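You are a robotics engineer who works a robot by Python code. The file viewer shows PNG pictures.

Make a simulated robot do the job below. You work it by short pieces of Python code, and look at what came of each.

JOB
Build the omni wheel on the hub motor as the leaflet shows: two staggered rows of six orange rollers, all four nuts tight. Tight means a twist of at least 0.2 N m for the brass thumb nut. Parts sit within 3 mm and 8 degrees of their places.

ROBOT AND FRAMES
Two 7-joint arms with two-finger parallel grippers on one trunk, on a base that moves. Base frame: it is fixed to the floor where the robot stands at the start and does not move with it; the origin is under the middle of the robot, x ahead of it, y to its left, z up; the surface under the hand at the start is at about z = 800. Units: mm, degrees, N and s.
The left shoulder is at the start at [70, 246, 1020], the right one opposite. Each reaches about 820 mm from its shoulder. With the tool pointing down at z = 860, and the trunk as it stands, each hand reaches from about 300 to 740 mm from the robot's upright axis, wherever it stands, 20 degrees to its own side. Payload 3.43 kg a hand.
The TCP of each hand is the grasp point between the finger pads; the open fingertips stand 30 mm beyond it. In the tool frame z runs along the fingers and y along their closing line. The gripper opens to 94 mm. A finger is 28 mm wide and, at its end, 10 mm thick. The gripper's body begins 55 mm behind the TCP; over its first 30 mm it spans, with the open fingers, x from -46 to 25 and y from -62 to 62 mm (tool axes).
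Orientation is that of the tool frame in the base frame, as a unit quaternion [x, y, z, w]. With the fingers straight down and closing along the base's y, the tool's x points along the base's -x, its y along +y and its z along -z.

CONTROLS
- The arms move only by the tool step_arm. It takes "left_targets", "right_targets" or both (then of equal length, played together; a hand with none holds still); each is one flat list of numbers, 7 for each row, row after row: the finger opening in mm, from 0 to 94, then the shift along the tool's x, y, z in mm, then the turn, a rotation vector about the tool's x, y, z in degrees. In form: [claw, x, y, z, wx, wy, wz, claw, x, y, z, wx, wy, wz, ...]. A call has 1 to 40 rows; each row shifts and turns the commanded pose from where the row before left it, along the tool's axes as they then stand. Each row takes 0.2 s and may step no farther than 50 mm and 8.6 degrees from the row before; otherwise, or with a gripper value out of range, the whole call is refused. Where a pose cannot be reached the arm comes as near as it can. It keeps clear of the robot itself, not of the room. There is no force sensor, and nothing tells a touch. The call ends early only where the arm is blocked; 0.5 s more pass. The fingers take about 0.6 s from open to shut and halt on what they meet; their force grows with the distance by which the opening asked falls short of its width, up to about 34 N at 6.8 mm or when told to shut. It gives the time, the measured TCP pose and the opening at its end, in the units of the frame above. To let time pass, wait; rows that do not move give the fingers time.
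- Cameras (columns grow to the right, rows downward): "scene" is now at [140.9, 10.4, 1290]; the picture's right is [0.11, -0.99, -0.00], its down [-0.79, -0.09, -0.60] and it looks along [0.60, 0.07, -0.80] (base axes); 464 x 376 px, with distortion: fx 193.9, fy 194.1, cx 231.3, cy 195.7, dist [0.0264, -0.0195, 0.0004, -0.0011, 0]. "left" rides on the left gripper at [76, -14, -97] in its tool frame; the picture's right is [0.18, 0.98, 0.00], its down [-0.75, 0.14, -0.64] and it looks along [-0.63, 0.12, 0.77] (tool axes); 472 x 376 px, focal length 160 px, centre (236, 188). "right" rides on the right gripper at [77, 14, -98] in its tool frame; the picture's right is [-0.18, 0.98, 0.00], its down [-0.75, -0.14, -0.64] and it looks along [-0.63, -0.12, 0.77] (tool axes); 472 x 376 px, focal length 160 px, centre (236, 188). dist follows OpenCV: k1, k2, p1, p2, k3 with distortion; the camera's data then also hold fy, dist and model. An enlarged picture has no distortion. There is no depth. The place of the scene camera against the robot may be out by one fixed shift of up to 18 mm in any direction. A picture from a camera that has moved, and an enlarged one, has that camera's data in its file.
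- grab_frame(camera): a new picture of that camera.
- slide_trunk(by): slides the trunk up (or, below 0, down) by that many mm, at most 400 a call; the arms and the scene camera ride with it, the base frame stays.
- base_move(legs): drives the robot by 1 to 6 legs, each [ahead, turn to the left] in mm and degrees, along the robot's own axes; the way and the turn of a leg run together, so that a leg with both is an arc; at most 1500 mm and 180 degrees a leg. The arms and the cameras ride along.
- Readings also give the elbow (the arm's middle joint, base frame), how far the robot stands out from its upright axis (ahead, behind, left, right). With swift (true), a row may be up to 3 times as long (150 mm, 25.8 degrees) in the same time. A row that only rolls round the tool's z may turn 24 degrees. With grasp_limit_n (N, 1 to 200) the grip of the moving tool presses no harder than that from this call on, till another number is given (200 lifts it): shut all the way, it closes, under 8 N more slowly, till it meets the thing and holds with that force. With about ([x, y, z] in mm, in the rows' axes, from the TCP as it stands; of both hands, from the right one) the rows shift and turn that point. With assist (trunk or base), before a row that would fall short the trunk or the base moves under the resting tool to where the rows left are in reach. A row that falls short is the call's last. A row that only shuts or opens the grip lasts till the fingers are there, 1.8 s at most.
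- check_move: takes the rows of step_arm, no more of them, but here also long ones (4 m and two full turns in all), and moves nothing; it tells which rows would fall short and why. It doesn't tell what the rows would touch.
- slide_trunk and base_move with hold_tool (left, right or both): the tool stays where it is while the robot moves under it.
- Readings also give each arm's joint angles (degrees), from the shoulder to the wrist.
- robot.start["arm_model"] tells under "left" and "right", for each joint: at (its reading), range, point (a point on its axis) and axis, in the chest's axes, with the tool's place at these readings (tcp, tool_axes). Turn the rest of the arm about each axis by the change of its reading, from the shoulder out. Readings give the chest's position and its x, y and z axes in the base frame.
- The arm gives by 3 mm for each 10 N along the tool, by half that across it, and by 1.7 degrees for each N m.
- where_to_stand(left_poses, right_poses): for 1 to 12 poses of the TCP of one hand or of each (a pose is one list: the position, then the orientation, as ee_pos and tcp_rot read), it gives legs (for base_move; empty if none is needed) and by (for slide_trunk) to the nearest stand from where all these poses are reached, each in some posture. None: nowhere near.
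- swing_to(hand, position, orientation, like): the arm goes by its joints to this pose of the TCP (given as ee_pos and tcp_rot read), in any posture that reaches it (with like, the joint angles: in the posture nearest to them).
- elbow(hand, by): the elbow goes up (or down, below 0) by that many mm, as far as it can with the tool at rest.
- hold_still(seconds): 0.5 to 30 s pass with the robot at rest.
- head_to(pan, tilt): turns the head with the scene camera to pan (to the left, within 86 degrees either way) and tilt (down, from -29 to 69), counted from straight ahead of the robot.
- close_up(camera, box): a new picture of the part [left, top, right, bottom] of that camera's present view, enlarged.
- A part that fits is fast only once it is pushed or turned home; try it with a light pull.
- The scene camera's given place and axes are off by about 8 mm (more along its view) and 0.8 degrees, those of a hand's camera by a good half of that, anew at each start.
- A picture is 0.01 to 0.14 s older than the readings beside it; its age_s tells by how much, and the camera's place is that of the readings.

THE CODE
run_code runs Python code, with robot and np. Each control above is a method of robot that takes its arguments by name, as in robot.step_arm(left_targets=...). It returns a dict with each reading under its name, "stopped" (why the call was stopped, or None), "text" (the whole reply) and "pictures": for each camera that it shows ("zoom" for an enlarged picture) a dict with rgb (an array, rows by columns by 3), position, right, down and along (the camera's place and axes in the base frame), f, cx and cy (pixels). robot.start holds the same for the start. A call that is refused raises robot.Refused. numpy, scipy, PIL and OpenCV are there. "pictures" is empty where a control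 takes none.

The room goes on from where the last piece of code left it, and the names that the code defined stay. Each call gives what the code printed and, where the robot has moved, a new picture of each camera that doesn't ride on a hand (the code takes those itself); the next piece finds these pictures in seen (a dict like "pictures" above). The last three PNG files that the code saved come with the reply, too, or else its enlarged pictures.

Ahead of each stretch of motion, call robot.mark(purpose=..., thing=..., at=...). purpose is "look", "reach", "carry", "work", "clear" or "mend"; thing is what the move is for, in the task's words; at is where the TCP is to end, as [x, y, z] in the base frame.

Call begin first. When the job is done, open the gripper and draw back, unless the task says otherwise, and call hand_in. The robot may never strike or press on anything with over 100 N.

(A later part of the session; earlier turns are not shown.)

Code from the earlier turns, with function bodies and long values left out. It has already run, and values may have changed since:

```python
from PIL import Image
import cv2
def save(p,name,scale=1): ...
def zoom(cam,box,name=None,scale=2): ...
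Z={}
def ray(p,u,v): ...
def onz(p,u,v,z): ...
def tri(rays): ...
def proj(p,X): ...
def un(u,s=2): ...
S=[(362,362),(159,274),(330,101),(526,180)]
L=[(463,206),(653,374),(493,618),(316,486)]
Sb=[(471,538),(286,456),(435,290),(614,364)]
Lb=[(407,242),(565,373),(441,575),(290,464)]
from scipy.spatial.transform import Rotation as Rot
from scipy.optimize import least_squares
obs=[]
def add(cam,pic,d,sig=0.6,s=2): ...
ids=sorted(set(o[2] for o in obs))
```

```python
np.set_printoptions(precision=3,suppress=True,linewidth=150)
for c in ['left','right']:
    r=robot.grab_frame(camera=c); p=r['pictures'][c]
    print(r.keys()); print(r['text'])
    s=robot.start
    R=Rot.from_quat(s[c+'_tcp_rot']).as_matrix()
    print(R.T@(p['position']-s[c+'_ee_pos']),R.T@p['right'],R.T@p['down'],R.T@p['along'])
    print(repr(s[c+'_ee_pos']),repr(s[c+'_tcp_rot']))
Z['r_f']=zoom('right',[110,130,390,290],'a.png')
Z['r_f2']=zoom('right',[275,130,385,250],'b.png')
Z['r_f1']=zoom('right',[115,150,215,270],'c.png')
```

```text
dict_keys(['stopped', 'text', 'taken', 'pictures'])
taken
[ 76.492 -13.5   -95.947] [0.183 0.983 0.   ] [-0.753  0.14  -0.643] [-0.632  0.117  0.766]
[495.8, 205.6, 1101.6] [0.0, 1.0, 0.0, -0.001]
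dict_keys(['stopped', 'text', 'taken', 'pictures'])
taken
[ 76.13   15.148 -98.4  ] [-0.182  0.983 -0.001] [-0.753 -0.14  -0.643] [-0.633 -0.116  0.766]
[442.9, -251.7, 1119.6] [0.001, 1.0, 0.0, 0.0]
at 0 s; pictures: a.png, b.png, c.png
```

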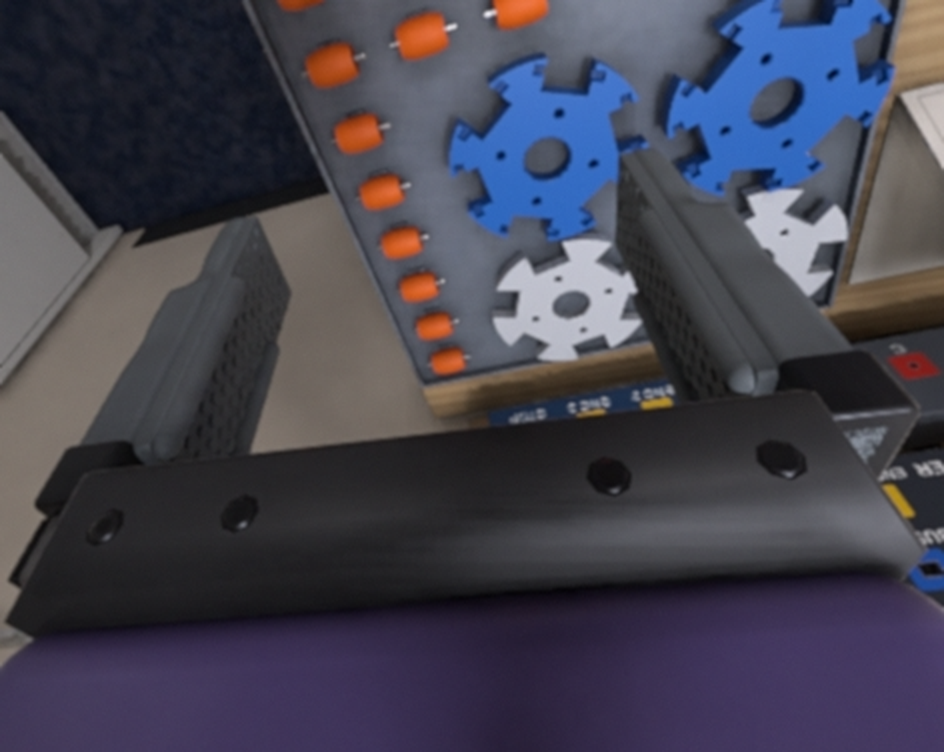

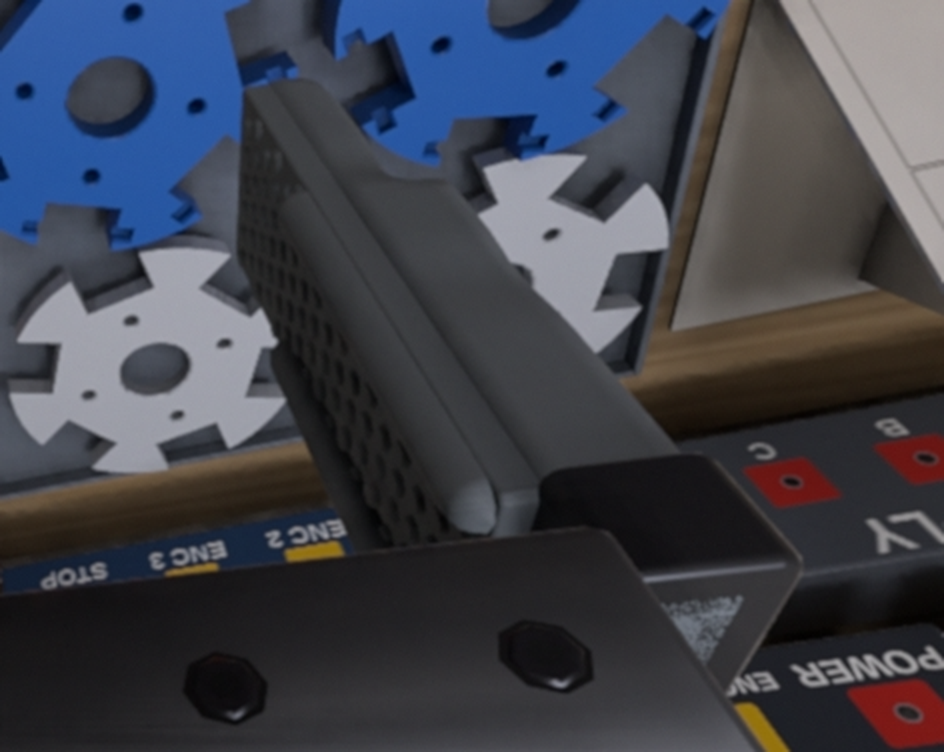

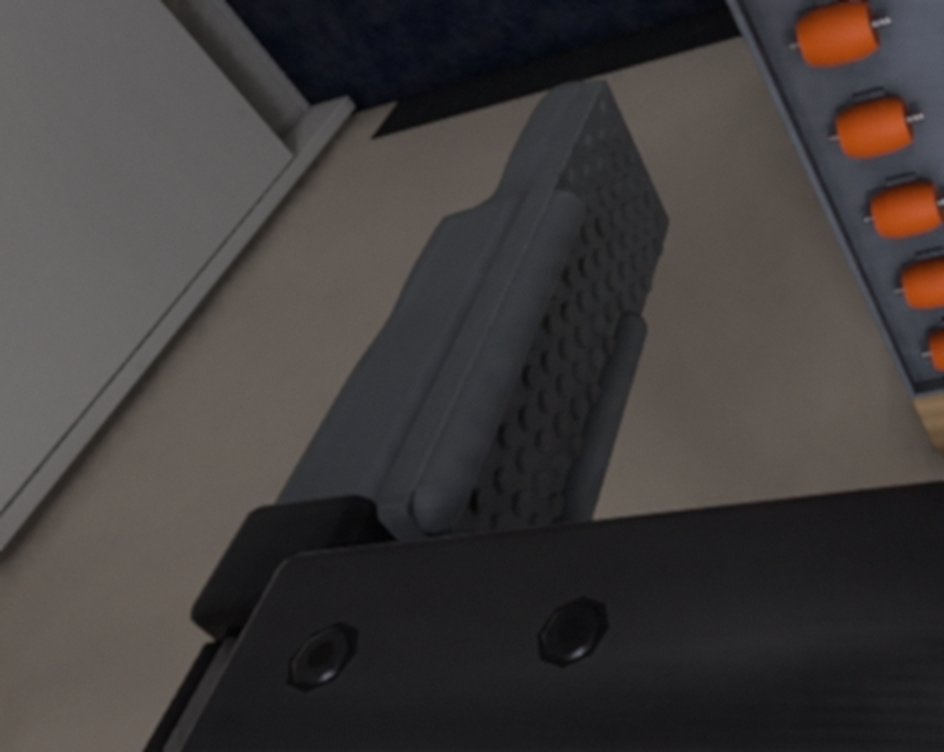

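```python
st=robot.start
pose0={c:(np.array(st[c+'_ee_pos'],float),Rot.from_quat(st[c+'_tcp_rot']).as_matrix(),st[c+'_opening']) for c in ['left','right']}
for k,z in Z.items(): z['stamp']=0
poses={0:pose0}
tobs=[] # cam,pic,hand,name,u,v,sig
def addt(cam,pic,hand,d,sig=0.8,s=2):
    for k,(u,v) in d.items(): tobs.append((cam,pic,hand,k,un(u,s),un(v,s),sig))
addt('scene',Z['s_lf'],'left',{'s+2':(78,120),'s+1':(178,124),'s-1':(426,133),'s-2':(528,137),'f+n':(291,605),'f+f':(342,535),'f-n':(728,629)})
addt('left',Z['l_f'],'left',{'s-2':(158,481),'s-1':(321,498),'s+1':(679,541),'s+2':(812,555),'f-n':(287,196),'f+n':(665,263),'f+f':(628,343)})
addt('scene',Z['s_rf'],'right',{'s+2':(643,196),'s+1':(771,203),'f-n':(678,722),'f-f':(606,646),'f+n':(168,693)})
addt('right',Z['r_f2'],'right',{'s+1':(226,688),'s+2':(546,656),'f+n':(245,91),'f+f':(238,252)},1.2)
addt('right',Z['r_f1'],'right',{'s-2':(323,656),'s-1':(573,632),'f-n':(605,81),'f-f':(668,220)},1.2)
def camR(p): return np.stack([p['right'],p['down'],p['along']],1)
def orth(M):
    U,_,V=np.linalg.svd(M); return U@V
def corrected(p,e,dn=None):
    R=orth(camR(p)); o=np.array(p['position'],float)+R@e[:3]
    R=R@Rot.from_rotvec(np.radians(e[3:6])).as_matrix()
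    if dn is not None:
        o=o+dn[:3]; R=Rot.from_rotvec(np.radians(dn[3:])).as_matrix()@R
    q=dict(p); q.update(position=o,right=R[:,0],down=R[:,1],along=R[:,2]); return q
def toolpt(name,g,op):
    if name[0]=='s':
        sg=1 if name[1]=='+' else -1
        return np.array([g[0],sg*(g[2] if name[2]=='1' else g[3]),g[1]])
    sg=1 if name[1]=='+' else -1
    return np.array([g[4]*(1 if name[2]=='n' else -1),sg*(op/2+g[6]),g[5]])
cams=['scene','left','right']
def BA(extra=None,verbose=True):
    ids=[k for k in sorted(set(o[2] for o in obs)) if sum(o[2]==k for o in obs)>1]
    X0=[tri([ray(o[1],o[3],o[4]) for o in obs if o[2]==k])[0] for k in ids]
    sts=sorted(set((o[0],o[1]['stamp']) for o in obs+tobs if o[0]!='scene'))
    tst=sorted(set((o[2],o[1]['stamp']) for o in tobs))
    g0=np.array([20,-65,25,42,11,30,0.])
    x0=np.concatenate([np.zeros(18),g0,np.zeros(6*len(sts)),np.zeros(6*len(tst)),np.ravel(X0)])
    def unpack(x):
        E={c:x[6*i:6*i+6] for i,c in enumerate(cams)}; g=x[18:25]; i=25
        D={k:x[i+6*j:i+6*j+6] for j,k in enumerate(sts)}; i+=6*len(sts)
        T={k:x[i+6*j:i+6*j+6] for j,k in enumerate(tst)}; i+=6*len(tst)
        P={k:x[i+3*j:i+3*j+3] for j,k in enumerate(ids)}
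        return E,g,D,T,P
    def res(x,detail=False):
        E,g,D,T,P=unpack(x); r=[]; cache={}; lab=[]
        def cp(c,p):
            if id(p) not in cache: cache[id(p)]=corrected(p,E[c],D.get((c,p['stamp'])))
            return cache[id(p)]
        for c,p,k,u,v,s in obs:
            if k in P: r+=list((proj(cp(c,p),P[k])[0]-[u,v])/s); lab.append((c,p['stamp'],k))
        for c,p,h,k,u,v,s in tobs:
            t,R,op=poses[p['stamp']][h]; d=T[(h,p['stamp'])]
            X=t+d[:3]+Rot.from_rotvec(np.radians(d[3:])).as_matrix()@R@toolpt(k,g,op)
            r+=list((proj(cp(c,p),X)[0]-[u,v])/s); lab.append((c,p['stamp'],h+k))
        if detail: return lab,np.array(r).reshape(-1,2)
        r+=list(E['scene']/[10,10,12,.6,.6,.6])
        for c in ['left','right']: r+=list(E[c]/[3,3,4,.4,.4,.4])
        for d in list(D.values())+list(T.values()): r+=list(d/[.5,.5,.5,.08,.08,.08])
        r+=[(g[5]-30)/1.0,g[6]/0.7]
        if extra: r+=extra(P)
        return np.array(r)
    sol=least_squares(res,x0,loss='soft_l1',f_scale=2)
    lab,rr=res(sol.x,True)
    if verbose:
        print('rms',np.sqrt((rr**2).mean()))
        for l,q in zip(lab,rr):
            if np.abs(q).max()>2: print(l,q)
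    cov=np.linalg.pinv(sol.jac.T@sol.jac); sd=unpack(np.sqrt(np.diag(cov)))
    return unpack(sol.x),sd
def extra(P):
    r=[]
    for grp in [[k for k in P if k[0]=='B'],[k for k in P if k[0]=='G'],[k for k in P if k[0]=='N'],[k for k in P if k[0]=='t'],[k for k in P if k[0]=='b']]:
        m=np.mean([P[k][2] for k in grp]); r+=[(P[k][2]-m)/0.15 for k in grp]
    for i in range(4): r+=list((P[f't{i}'][:2]-P[f'b{i}'][:2])/0.15)
    return r
(E,g,D,T,P),sd=BA(extra)
np.set_printoptions(precision=2,suppress=True,linewidth=150)
print(E,g,D,T); print(sd[0])
for k in P: print(k,P[k],sd[4][k])
```

```text
rms 0.4696327245318267
('scene', 0, 'leftf+f') [-0.014  3.518]
{'scene': array([0.32, 8.83, 5.11, 0.01, 0.51, 0.77]), 'left': array([  0.11,   1.98, -11.19,  -0.06,  -0.01,  -0.25]), 'right': array([-3.81, -3.18, -0.33, -0.04, -0.38,  0.12])} [ 24.19 -63.24  21.55  39.24  13.27  30.19   0.91] {('left', 0): array([-0.03, -0.  ,  0.11, -0.01, -0.  ,  0.01]), ('right', 0): array([-0.08, -0.08, -0.05, -0.01, -0.  , -0.01])} {('left', 0): array([-0.06, -0.07, -0.37, -0.  , -0.02, -0.  ]), ('right', 0): array([0.17, 0.16, 0.32, 0.04, 0.02, 0.  ])}
{'scene': array([0.77, 1.16, 1.07, 0.15, 0.07, 0.07]), 'left': array([0.7 , 0.95, 1.05, 0.17, 0.11, 0.11]), 'right': array([0.73, 0.98, 1.04, 0.17, 0.12, 0.11])}
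B1_0 [514.09 -35.51 831.13] [0.95 0.52 1.46]
B1_1 [533.06  11.46 831.13] [0.98 0.53 1.46]
B1_2 [580.    -7.52 831.13] [1.1  0.55 1.46]
B1_3 [561.02 -54.7  831.12] [1.05 0.56 1.46]
B2_0 [ 525.23 -173.46  831.11] [1.02 0.67 1.46]
B2_1 [ 569.57 -149.22  831.13] [1.1  0.65 1.46]
B2_2 [ 594.17 -193.78  831.14] [1.19 0.73 1.47]
B2_3 [ 549.45 -218.19  831.13] [1.1  0.75 1.46]
G1_0 [666.94  11.66 825.91] [1.4  0.67 1.69]
G1_3 [677.44 -38.01 825.9 ] [1.41 0.67 1.69]
G2_0 [ 681.18 -178.91  825.92] [1.42 0.79 1.68]
G2_1 [ 704.18 -133.45  825.92] [1.49 0.73 1.69]
G2_2 [ 749.54 -156.9   825.9 ] [1.67 0.81 1.69]
G2_3 [ 726.43 -201.98  825.9 ] [1.6  0.87 1.69]
N1 [360.15  24.66 820.3 ] [0.88 0.59 1.42]
N2 [411.65   1.21 820.31] [0.86 0.52 1.41]
N3 [426.55 -96.76 820.27] [0.89 0.56 1.41]
N4 [ 391.42 -149.45  820.29] [0.88 0.62 1.42]
b0 [379.78 241.72 841.84] [0.72 0.7  1.39]
b1 [396.32 289.77 841.84] [0.76 0.79 1.39]
b2 [444.36 273.29 841.83] [0.78 0.75 1.39]
b3 [427.7  225.28 841.84] [0.74 0.67 1.39]
t0 [379.72 241.7  907.7 ] [0.7  0.69 1.22]
t1 [396.32 289.78 907.73] [0.74 0.77 1.23]
t2 [444.38 273.29 907.68] [0.77 0.74 1.23]
t3 [427.7  225.29 907.63] [0.72 0.65 1.22]
at 0 s; pictures: none, as the robot has not moved
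```

```python
from PIL import ImageDraw
def cc(cam,p): return corrected(p,E[cam])
def ortho(p,c,z,half=80,res=0.2,name=None,grid=10,ang=0,marks=None):
    n=int(2*half/res)
    a=(np.arange(n)+0.5)*res-half
    U,V=np.meshgrid(a,a)   # image right = -y, up = +x  (turned by ang)
    ca,sa=np.cos(np.radians(ang)),np.sin(np.radians(ang))
    lx,ly=-V,-U
    X=np.stack([c[0]+ca*lx-sa*ly,c[1]+sa*lx+ca*ly,np.full_like(U,z)],-1).reshape(-1,3)
    uv=proj(p,X).reshape(n,n,2).astype(np.float32)
    im=cv2.remap(p['rgb'].astype(np.uint8),uv[...,0],uv[...,1],cv2.INTER_CUBIC)
    raw=im.copy()
    I=Image.fromarray(im); d=ImageDraw.Draw(I,'RGBA')
    if grid:
        for k in np.arange(-(half//grid)*grid,half+1,grid):
            q=(k+half)/res
            d.line([(q,0),(q,n)],fill=(255,255,0,110 if k==0 else 45)); d.line([(0,q),(n,q)],fill=(255,255,0,110 if k==0 else 45))
            d.text((q+1,0),f'{-k:.0f}',fill=(255,255,0,255)); d.text((0,q+1),f'{-k:.0f}',fill=(255,255,0,255))
    if marks is not None:
        for m in marks:
            dx,dy=m[0]-c[0],m[1]-c[1]; lx,ly=ca*dx+sa*dy,-sa*dx+ca*dy
            u,v=(half-ly)/res,(half-lx)/res; d.ellipse([u-1.5,v-1.5,u+1.5,v+1.5],fill=(255,0,0,255))
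    if name: I.save(name)
    return I
def plate_pose(n):
    Q=np.array([P[f'{n}_{i}'] for i in range(4)]); c=Q.mean(0)
    a=np.degrees(np.angle(np.mean(((Q[:,0]-c[0])+1j*(Q[:,1]-c[1]))**4))/4)
    return c,a
for n in ['B1','B2','G2']: print(n,plate_pose(n))
Z['s_B1']=zoom('scene',[226,156,284,204]); Z['s_B2']=zoom('scene',[277,156,338,206]); Z['s_G1']=zoom('scene',[224,130,280,170]); Z['s_G2']=zoom('scene',[270,130,326,170])
for k,z in Z.items(): z.setdefault('stamp',0)
c,a=plate_pose('B1'); ortho(cc('scene',Z['s_B1']),c,c[2],name='a.png',ang=a,res=0.18)
c,a=plate_pose('G2'); ortho(cc('scene',Z['s_G2']),c,c[2],name='b.png',ang=a,res=0.18)
c,a=plate_pose('B2'); ortho(cc('scene',Z['s_B2']),c,c[2],name='c.png',ang=a,res=0.18)
```

```text
B1 (array([547.04, -21.57, 831.13]), np.float64(22.961533570190507))
B2 (array([ 559.6 , -183.66,  831.13]), np.float64(-16.343286220024385))
G2 (array([ 715.33, -167.81,  825.91]), np.float64(17.915140360897563))
at 0 s; pictures: a.png, b.png, c.png
```

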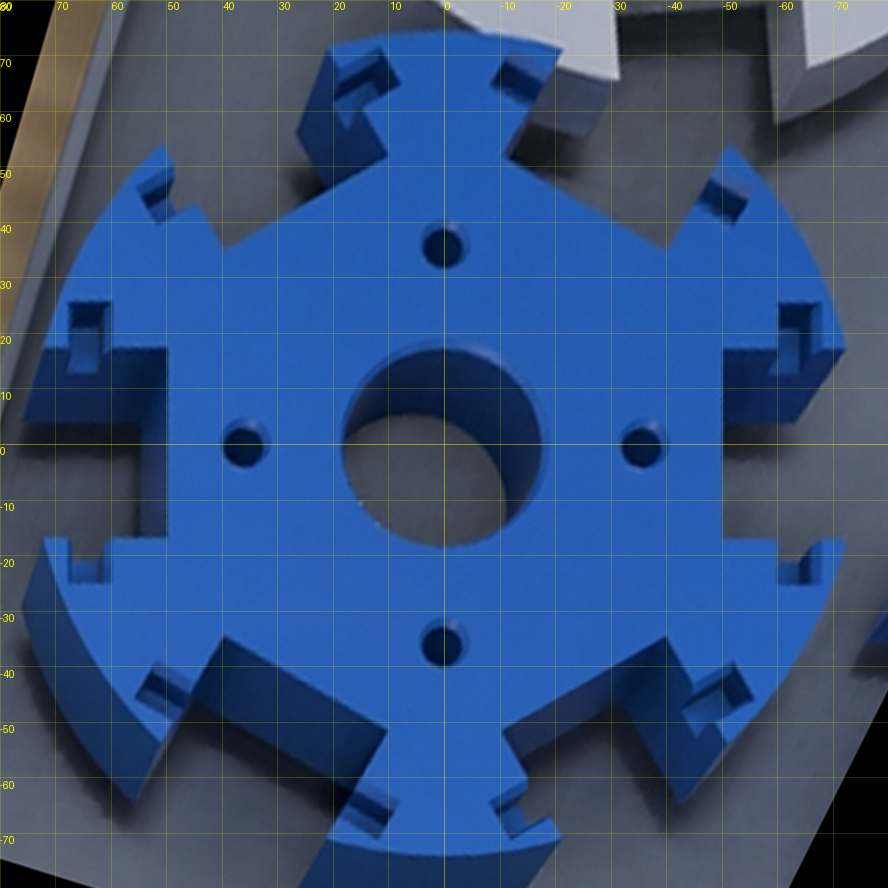

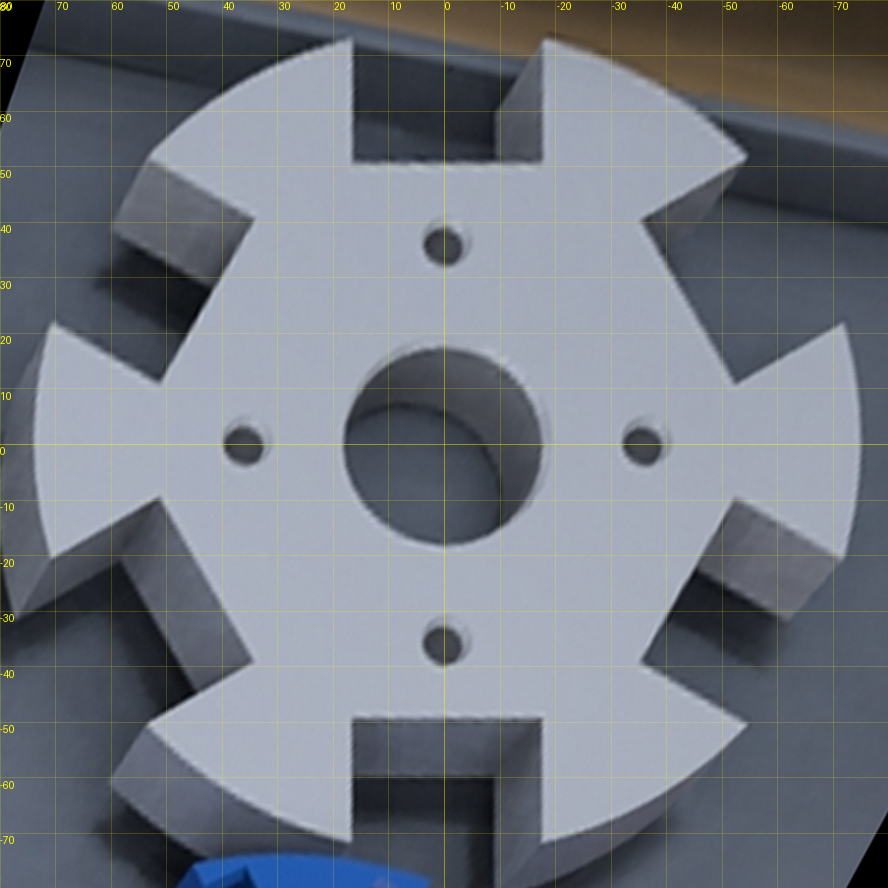

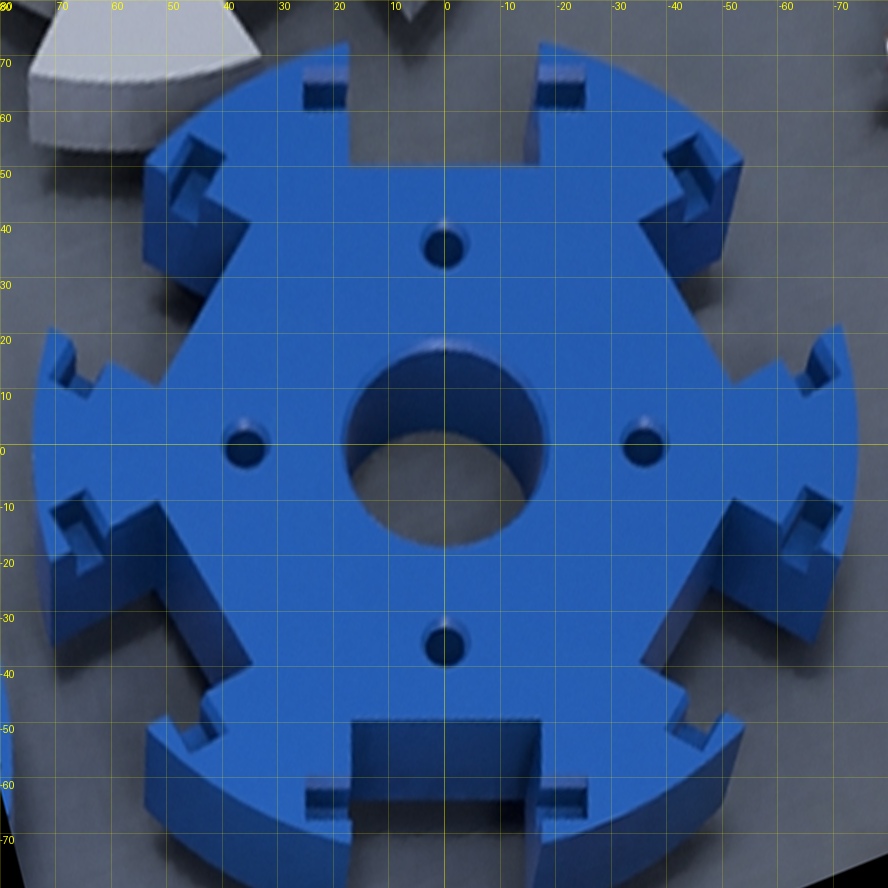

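```python
def ortho3(p,c,eu,ev,half=(60,60),res=0.15,name=None,grid=10):
    c,eu,ev=map(lambda a:np.array(a,float),(c,eu,ev))
    nu,nv=int(2*half[0]/res),int(2*half[1]/res)
    U,V=np.meshgrid((np.arange(nu)+.5)*res-half[0],(np.arange(nv)+.5)*res-half[1])
    X=c+U[...,None]*eu+V[...,None]*ev
    uv=proj(p,X.reshape(-1,3)).reshape(nv,nu,2).astype(np.float32)
    im=cv2.remap(p['rgb'].astype(np.uint8),uv[...,0],uv[...,1],cv2.INTER_CUBIC)
    I=Image.fromarray(im); d=ImageDraw.Draw(I,'RGBA')
    for k in np.arange(-(half[0]//grid)*grid,half[0]+1,grid):
        q=(k+half[0])/res; d.line([(q,0),(q,nv)],fill=(255,255,0,110 if k==0 else 45)); d.text((q+1,0),f'{k:.0f}',fill=(255,255,0,255))
    for k in np.arange(-(half[1]//grid)*grid,half[1]+1,grid):
        q=(k+half[1])/res; d.line([(0,q),(nu,q)],fill=(255,255,0,110 if k==0 else 45)); d.text((0,q+1),f'{k:.0f}',fill=(255,255,0,255))
    if name: I.save(name)
    return I
t,R,op=pose0['left']
zz=dict(cc('scene',Z['s_lf'])); zz['rgb']=np.clip((zz['rgb']/255.)**0.6*255,0,255)
ortho3(zz,t+R@[13.5,0,-20],R[:,1],R[:,2],half=(80,60),res=0.17,name='a.png')
Z['s_r1']=zoom('scene',[300,200,365,240],'b.png')
Z['r_r1']=zoom('right',[215,55,293,115],'c.png')
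for k,z in Z.items(): z.setdefault('stamp',0)
```

```text
at 0 s; pictures: a.png, b.png, c.png
```

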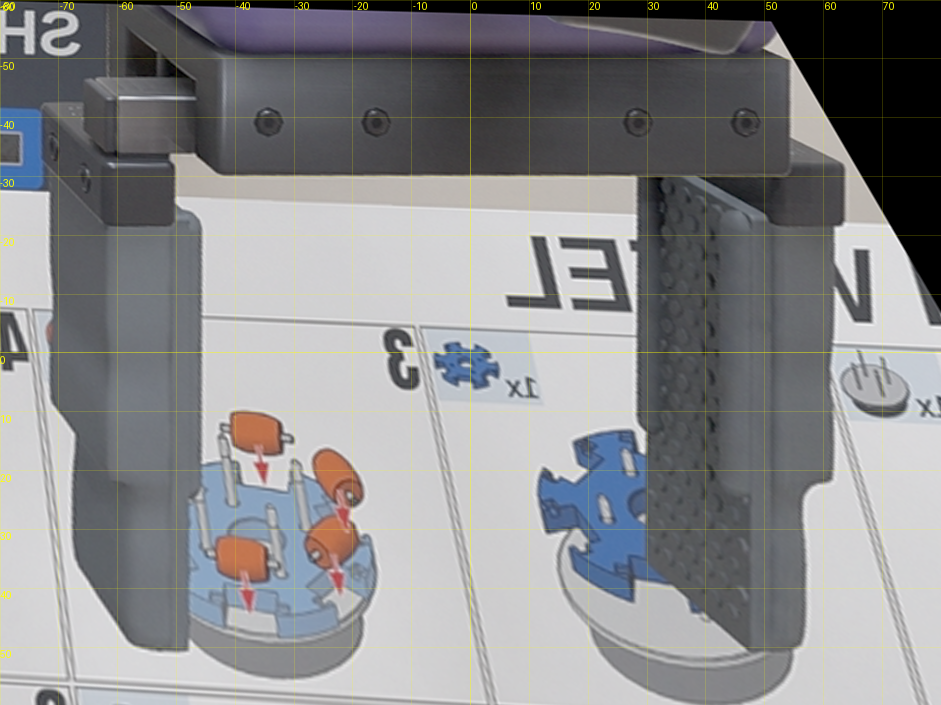

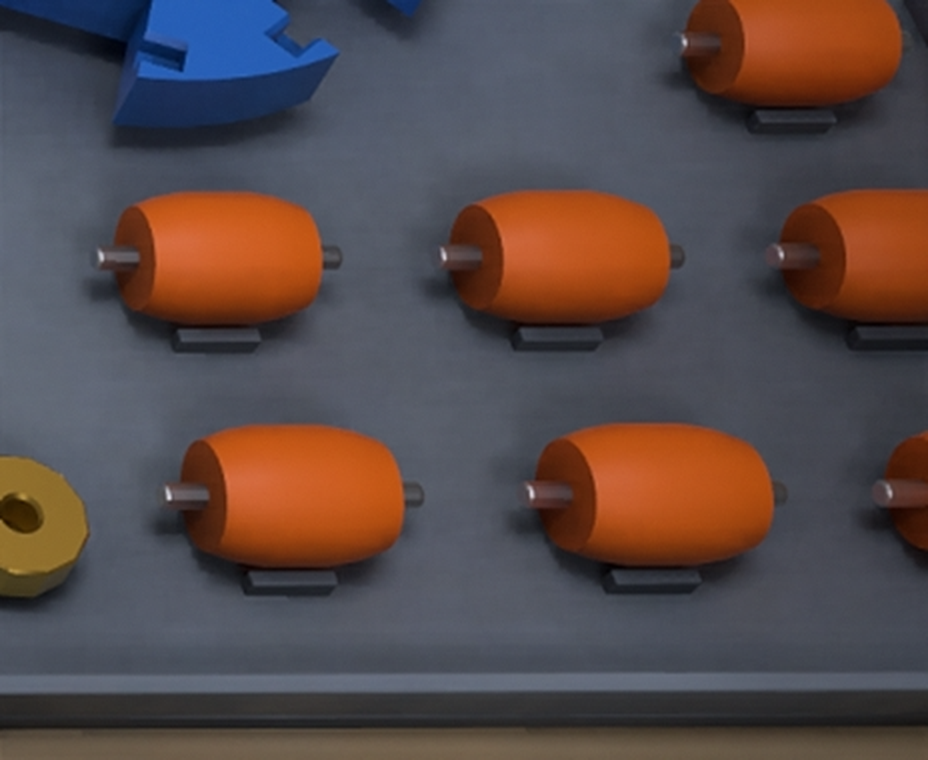

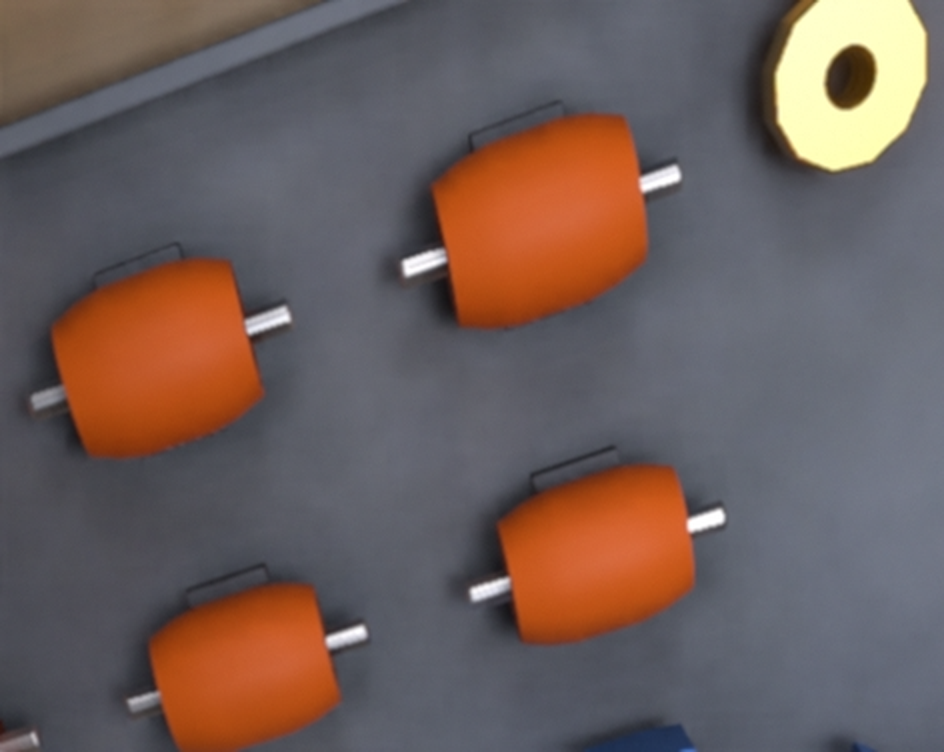

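```python
def T2(*a):
    X,e=tri([ray(cc(c,Z[k]),un(u),un(v)) for c,k,u,v in a]); return X,np.array(e)
print('axle ends')
for a,b in [((169,495),(680,173)),((420,494),(402,269)),((97,258),(724,515)),((339,257),(470,595)),((530,494),(290,315)),((444,257),(367,632))]:
    print(T2(('scene','s_r1',*a),('right','r_r1',*b)))
ortho(cc('right',Z['r_r1']),[420,-225],820,half=60,res=0.13,name='a.png',ang=-6.6*0)
c,a=plate_pose('B2')
Z['s_pk']=zoom('scene',[290,180,330,205],'b.png'); Z['s_pk']['stamp']=0
Z['s_leaf']=zoom('scene',[55,55,240,190],'c.png'); Z['s_leaf']['stamp']=0
```

```text
axle ends
(array([ 398.33, -176.92,  819.76]), array([0.66, 0.66]))
(array([ 402.87, -223.22,  819.45]), array([0.25, 0.25]))
(array([ 450.17, -171.3 ,  818.43]), array([0.46, 0.46]))
(array([ 454.35, -217.99,  819.3 ]), array([0.39, 0.39]))
(array([ 405.34, -243.2 ,  819.23]), array([0.7, 0.7]))
(array([ 456.49, -237.94,  819.65]), array([0.83, 0.83]))
at 0 s; pictures: a.png, b.png, c.png
```

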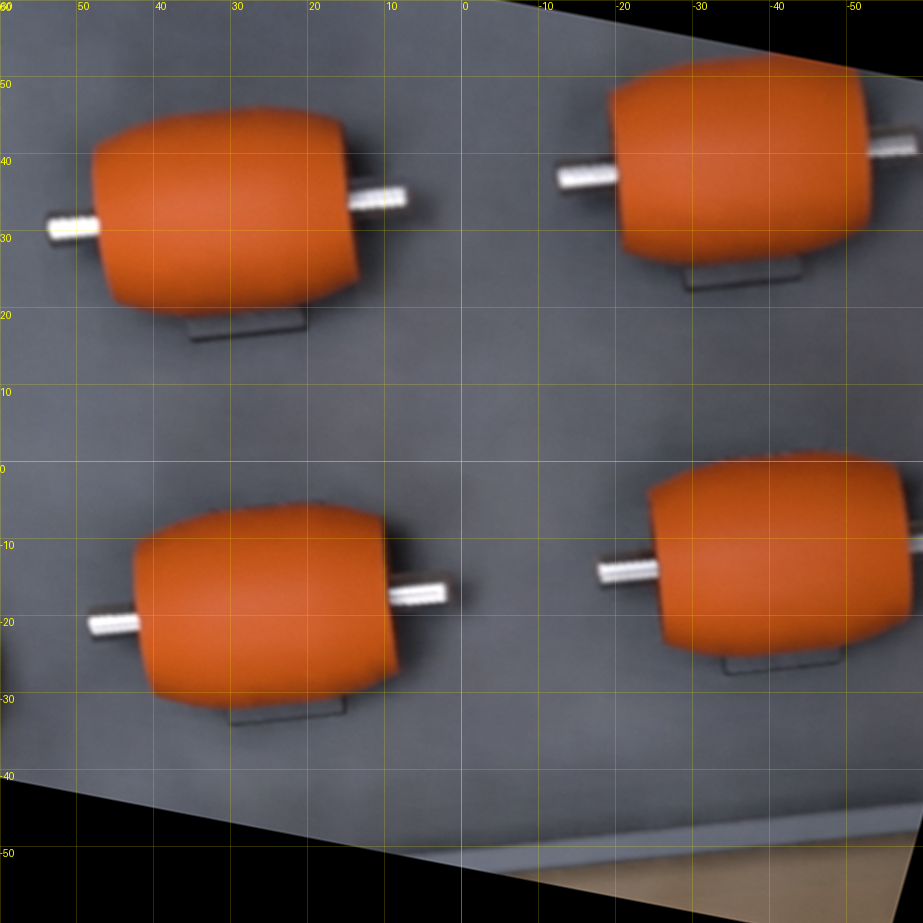

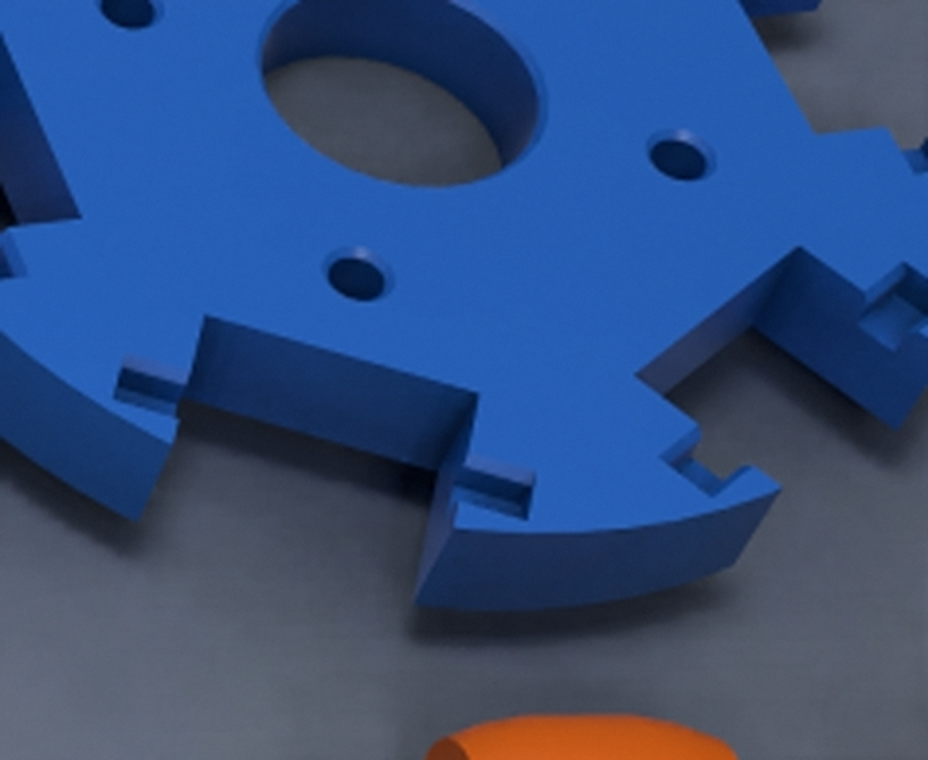

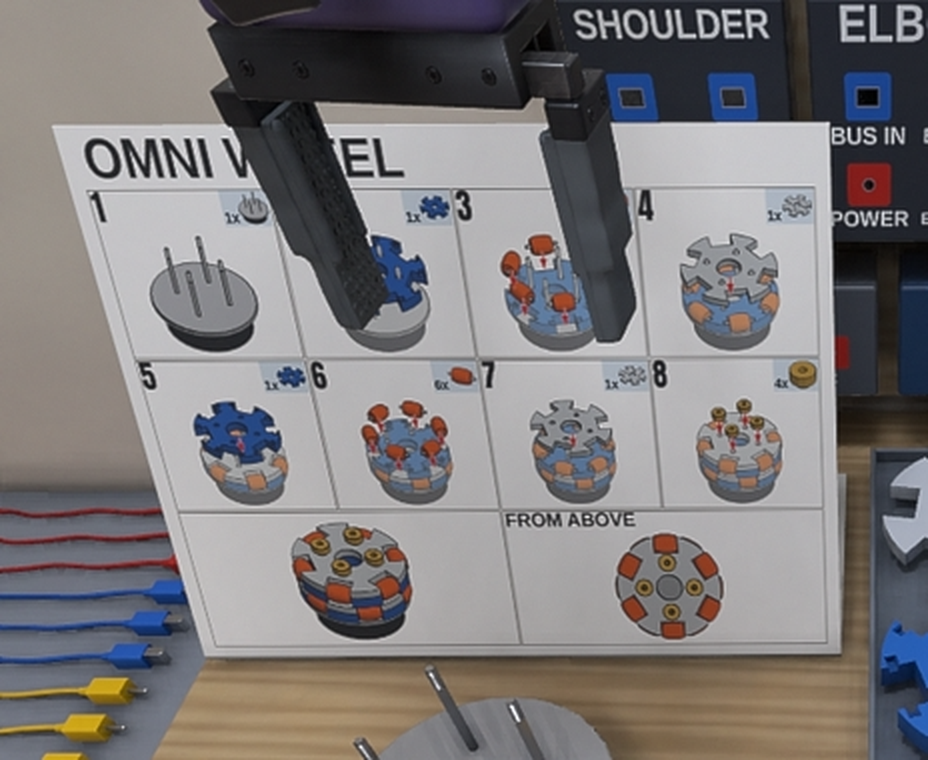

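```python
def vedge(p,top,bot,ztop):
    X=onz(p,un(top[0]),un(top[1]),ztop); o,d=ray(p,un(bot[0]),un(bot[1]))
    Y,e=tri([(X,np.array([0,0,1.])),(o,d)]); return X,ztop-Y[2],e[0]
p=cc('scene',Z['s_pk'])
print('blue',vedge(p,(455,528),(414,603),831.1),vedge(p,(779,488),(735,566),831.1),vedge(p,(173,444),(137,520),831.1),vedge(p,(799,247),(752,326),831.1))
print('pocket',vedge(p,(905,264),(893,297),831.1))
# leaflet
lp=robot.grab_frame(camera='left')['pictures']['left']; lp['stamp']=0; Z['l0']=lp
rp=robot.grab_frame(camera='right')['pictures']['right']; rp['stamp']=0; Z['r0']=rp
print(T2(('scene','s_leaf',53,125),('left','l0',748,529)))
print(T2(('scene','s_leaf',205,656),('left','l0',691,274)))
print(T2(('scene','s_leaf',841,654),('left','l0',361,249),('right','r0',755,252)))
print(T2(('scene','s_leaf',829,122),('right','r0',902,504)))
# tray
p=cc('scene',Z['s_nut'])
for z in [800,806,812,816,818,820]: print(z,onz(p,un(48),un(552),z),onz(p,un(48),un(571),z))
zoom('scene',[222,218,262,250],'a.png')
zoom('scene',[228,132,278,168],'b.png')
zoom('left',[70,90,170,165],'c.png')
```

```text
blue (array([ 485.23, -180.46,  831.1 ]), np.float64(15.973633788315624), np.float64(0.012218414443540122)) (array([ 495.36, -221.1 ,  831.1 ]), np.float64(16.055097728507008), np.float64(0.26443047919868323)) (array([ 494.98, -147.43,  831.1 ]), np.float64(16.133040607960424), np.float64(0.10779811245342295)) (array([ 535.09, -230.81,  831.1 ]), np.float64(16.23451328367821), np.float64(0.00527277824316051))
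pocket (array([ 533.53, -243.79,  831.1 ]), np.float64(6.0328434412424485), np.float64(0.44299594969609185))
(array([ 667.54,  506.39, 1066.37]), array([0.32, 0.32]))
(array([521.59, 492.96, 810.46]), array([0.36, 0.36]))
(array([568.08,  81.04, 806.91]), array([0.91, 1.51, 0.65]))
(array([ 715.03,   96.91, 1064.73]), array([0.33, 0.33]))
800 [346.13  39.54 800.  ] [339.48  38.81 800.  ]
806 [343.51  39.16 806.  ] [336.95  38.45 806.  ]
812 [340.9   38.79 812.  ] [334.42  38.08 812.  ]
816 [339.16  38.54 816.  ] [332.74  37.84 816.  ]
818 [338.29  38.42 818.  ] [331.89  37.72 818.  ]
820 [337.42  38.29 820.  ] [331.05  37.6  820.  ]
at 0 s; pictures: a.png, b.png, c.png
```

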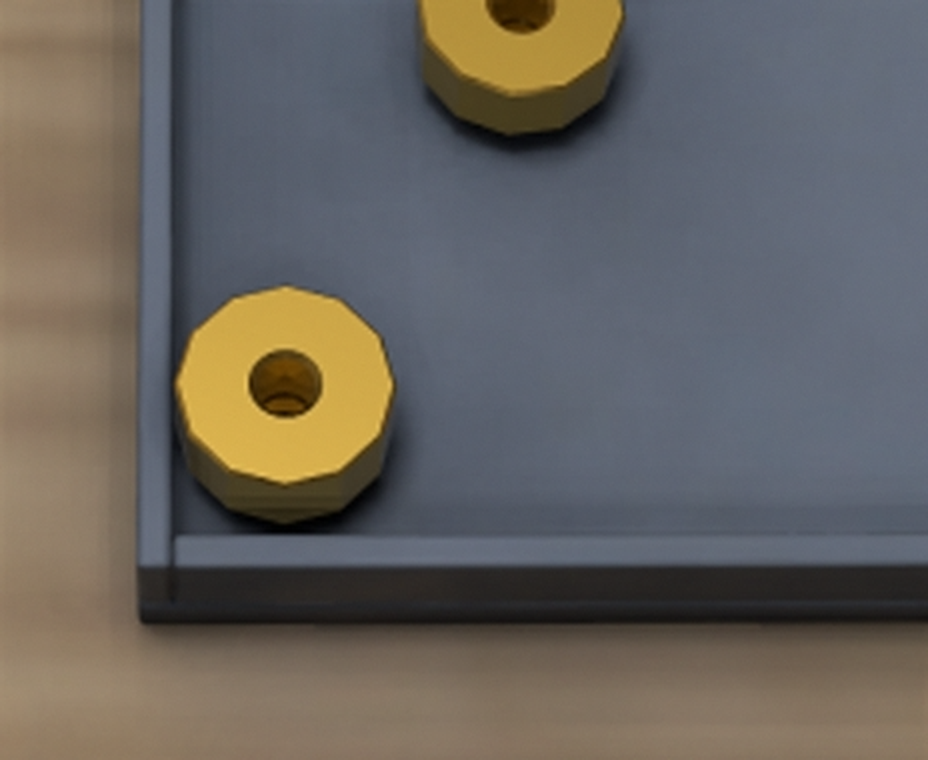

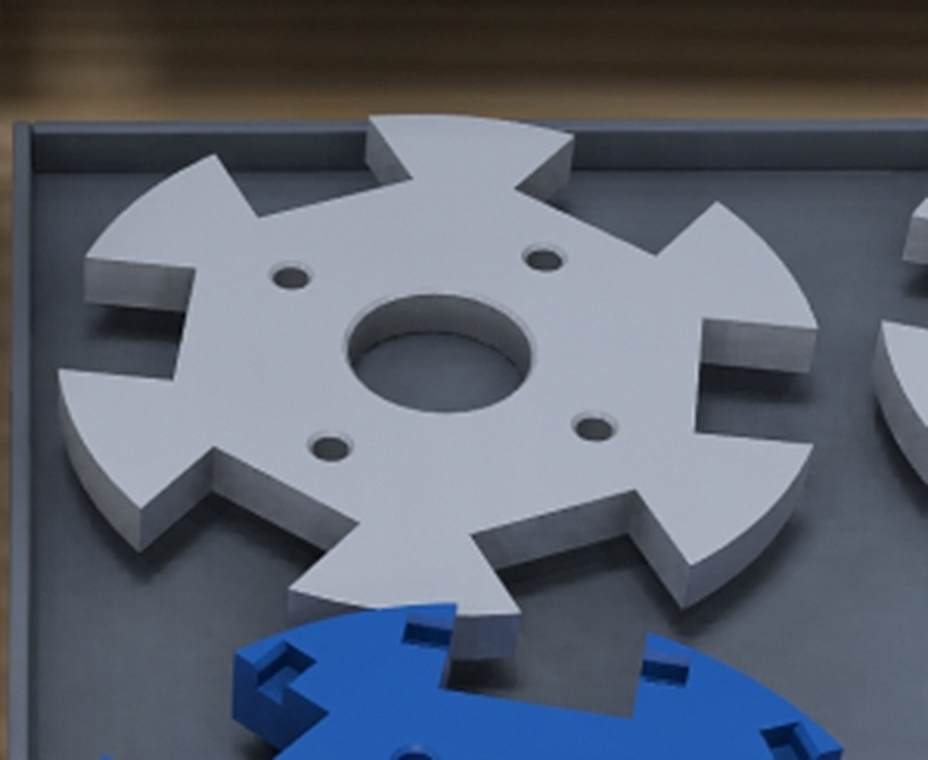

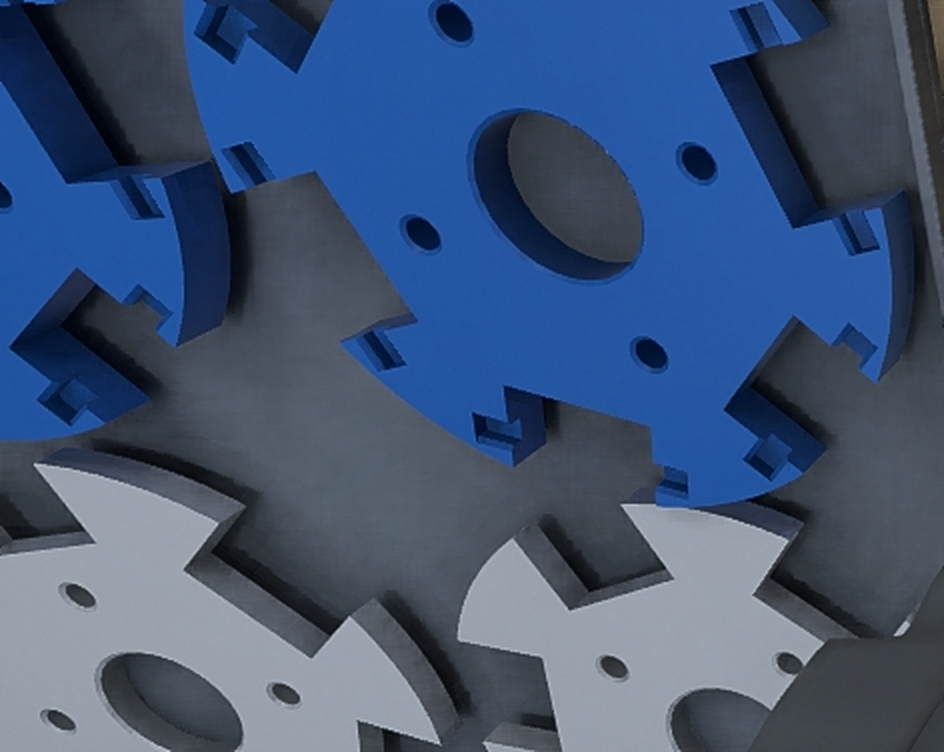

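```python
def bright(z,gm=0.55):
    q=dict(z); q['rgb']=np.clip((z['rgb']/255.)**gm*255,0,255); return q
Z['s_base']=zoom('scene',[40,200,420,376]); save(bright(Z['s_base']),'a.png',2)
Z['s_all']=zoom('scene',[0,0,464,376]); save(bright(Z['s_all'],0.7),'b.png',2)
Z['s_left']=zoom('scene',[0,180,200,376]); save(bright(Z['s_left']),'c.png',2)
for k,z in Z.items(): z.setdefault('stamp',0)
print({k:v for k,v in Z['s_base'].items() if k!='rgb'})
```

```text
{'position': array([ 140.9,   10.4, 1290. ]), 'right': array([ 0.11, -0.99, -0.  ]), 'down': array([-0.79, -0.09, -0.6 ]), 'along': array([ 0.6 ,  0.07, -0.8 ]), 'f': 232.2, 'cx': 232.5, 'cy': 96.3, 'age_s': 0.051, 'stamp': 0}
at 0 s; pictures: a.png, b.png, c.png
```

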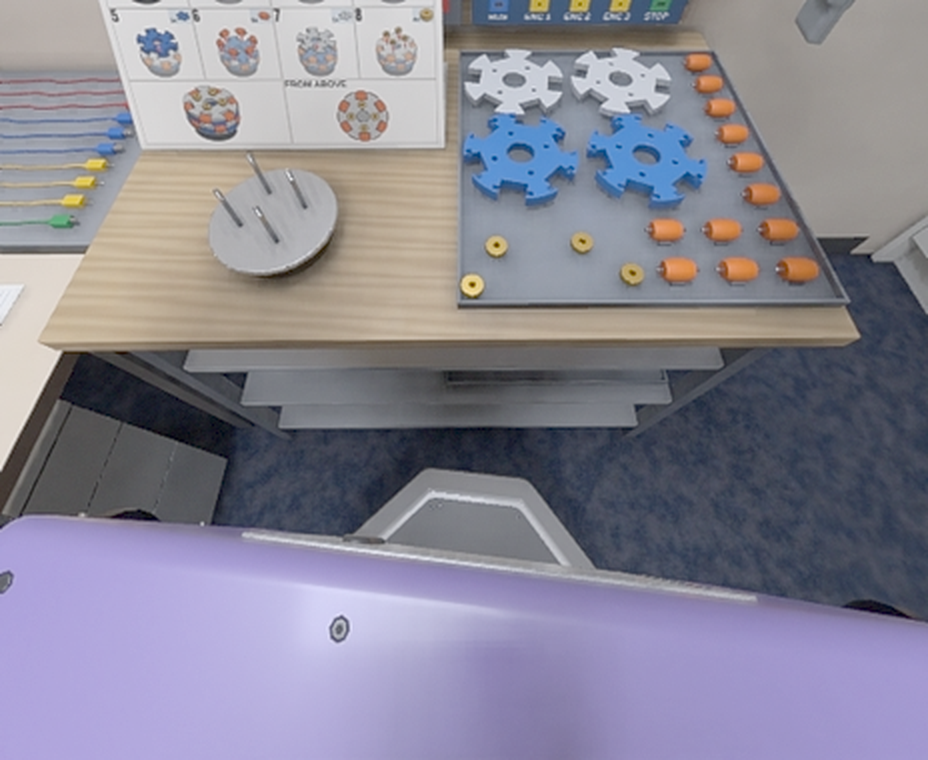

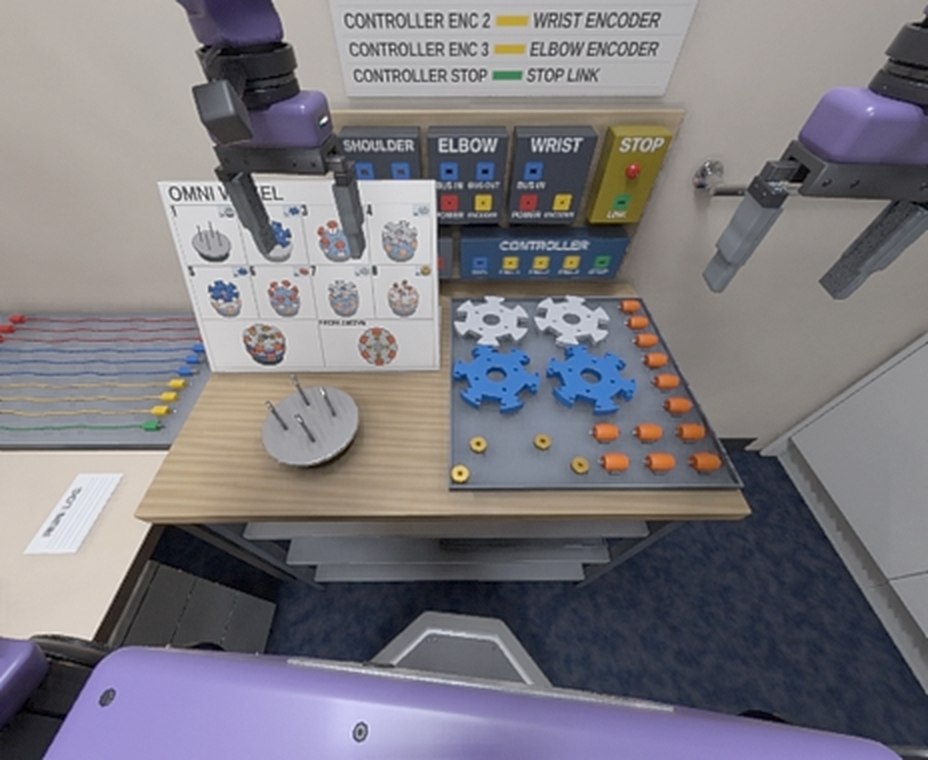

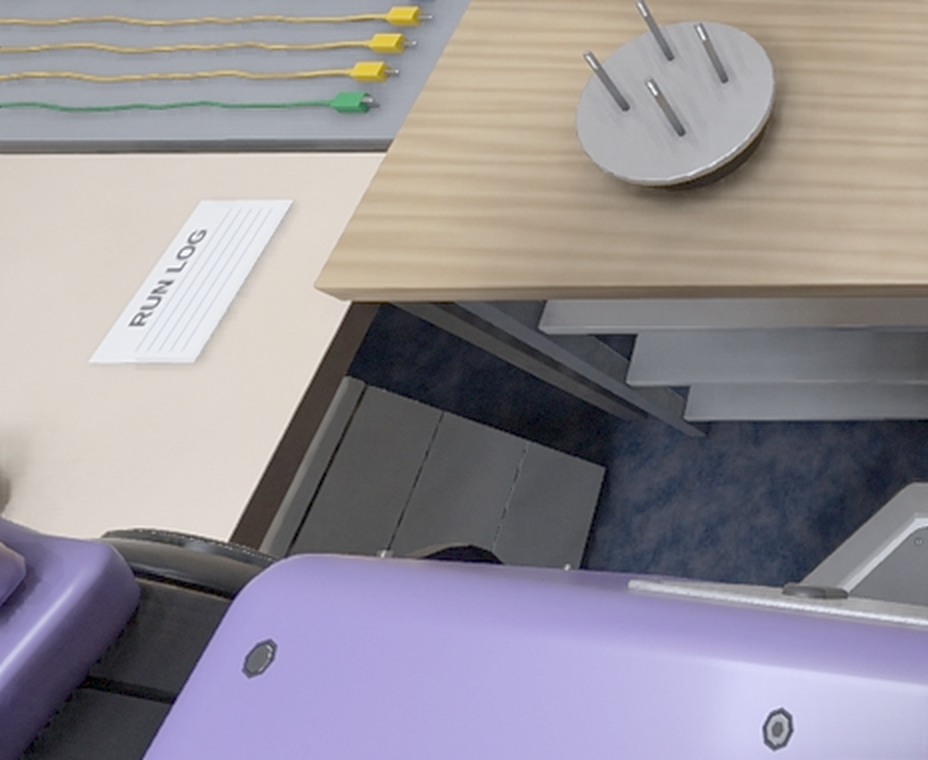

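```python
p=cc('scene',Z['s_base'])
for nm,(u,v),z in [('table FL',(38,342),803),('table FR',(860,338),803),('legL',(290,436),0),('legR',(624,437),0),('shelf low',(280,427),100),('shelf low',(280,427),150),('shelf top',(185,368),550),('nose',(428,468),100),('nose',(526,478),100),('nose',(428,468),200),('side',(590,565),100),('drawer',(227,459),0),('tray far R',(713,52),816),('tray far L',(460,53),816),('tray near R',(848,299),816)]:
    print(nm,onz(p,un(u),un(v),z))
AM=st['arm_model']
def fk(h,q,full=False):
    m=AM[h]; R=np.eye(3); t=np.zeros(3); pts=[]; axs=[]
    for i in range(7):
        a=np.array(m['axis'][i],float); a/=np.linalg.norm(a); pt=np.array(m['point'][i],float)
        pts.append(R@pt+t); axs.append(R@a)
        Ri=Rot.from_rotvec(a*np.radians(q[i]-m['at'][i])).as_matrix()
        t=R@(pt-Ri@pt)+t; R=R@Ri
    pos=R@np.array(m['tcp'])+t; Rt=R@orth(np.array(m['tool_axes']).T)
    return (pos,Rt,np.array(pts),np.array(axs)) if full else (pos,Rt)
def Rz(a): return Rot.from_euler('z',a,degrees=True).as_matrix()
RD=np.diag([-1.,1,-1])
def Rtool(yaw,lean=0,lean2=0):
    # yaw: turn of the straight-down pose about z; lean: about tool x; lean2: about tool y
    return Rz(yaw)@RD@Rot.from_euler('x',lean,degrees=True).as_matrix()@Rot.from_euler('y',lean2,degrees=True).as_matrix()
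def ik(h,pos,Rt,q0,w=0.02,iters=60):
    lo,hi=np.array(AM[h]['range']).T; q=np.array(q0,float)
    for it in range(iters):
        p_,R_,pts,axs=fk(h,q,True)
        e=np.concatenate([pos-p_,200*Rot.from_matrix(Rt@R_.T).as_rotvec()])
        if np.linalg.norm(e)<0.05: break
        J=np.concatenate([np.cross(axs,p_-pts).T,200*axs.T])
        free=np.ones(7)
        for _ in range(3):
            Jf=J*free
            dq=Jf.T@np.linalg.solve(Jf@Jf.T+25*np.eye(6),e)
            blk=((q<=lo+1e-6)&(dq<0))|((q>=hi-1e-6)&(dq>0))
            if not blk.any(): break
            free[blk]=0
        dq=np.degrees(dq); dq*=min(1,15/np.abs(dq).max()); q=np.clip(q+dq,lo,hi)
    return q,np.linalg.norm(e)
print(fk('right',AM['right']['at']))
q=np.array(AM['right']['at']); 
print(robot.where_to_stand(right_poses=[[412,257,900,0,1,0,0],[775,-295,846,0,1,0,0],[400,-200,846,0,1,0,0],[360,25,840,0,1,0,0]]))
```

```text
table FL [259.38 468.34 803.  ]
table FR [ 347.47 -382.03  803.  ]
legL [305.52 464.67   0.  ]
legR [ 384.62 -358.39    0.  ]
shelf low [308.24 458.19 100.  ]
shelf low [300.99 439.19 150.  ]
shelf top [308.52 460.25 550.  ]
nose [260.69 106.11 100.  ]
nose [ 263.02 -108.96  100.  ]
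nose [250.21  97.94 200.  ]
side [ 127.23 -238.37  100.  ]
drawer [242.06 599.83   0.  ]
tray far R [ 810.72 -327.17  816.  ]
tray far L [768.22  81.58 816.  ]
tray near R [ 384.64 -375.95  816.  ]
(array([ 442.4, -251.8,  100.8]), array([[-1.,  0.,  0.],
       [ 0.,  1., -0.],
       [-0., -0., -1.]]))
{'stopped': None, 'text': 'legs: [[0.0, -90.0], [75.0, 0.0], [0.0, 150.0]]\nby: -200.0', 'legs': [[0.0, -90.0], [75.0, 0.0], [0.0, 150.0]], 'by': -200.0, 'pictures': {}}
at 0 s; pictures: scene
```

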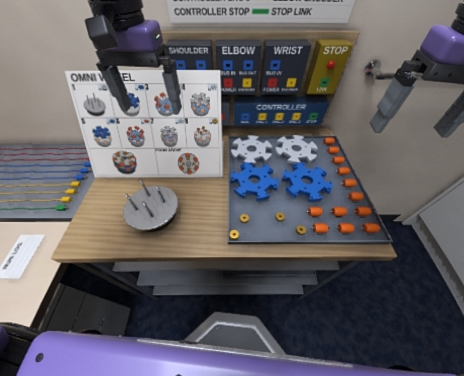

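```python
Z['s_pan']=zoom('scene',[220,30,365,150],'a.png'); Z['l_pan']=zoom('left',[0,165,170,310],'b.png'); Z['r_pan']=zoom('right',[215,175,320,240],'c.png')
for k,z in Z.items(): z.setdefault('stamp',0)
```

```text
at 0 s; pictures: a.png, b.png, c.png
```

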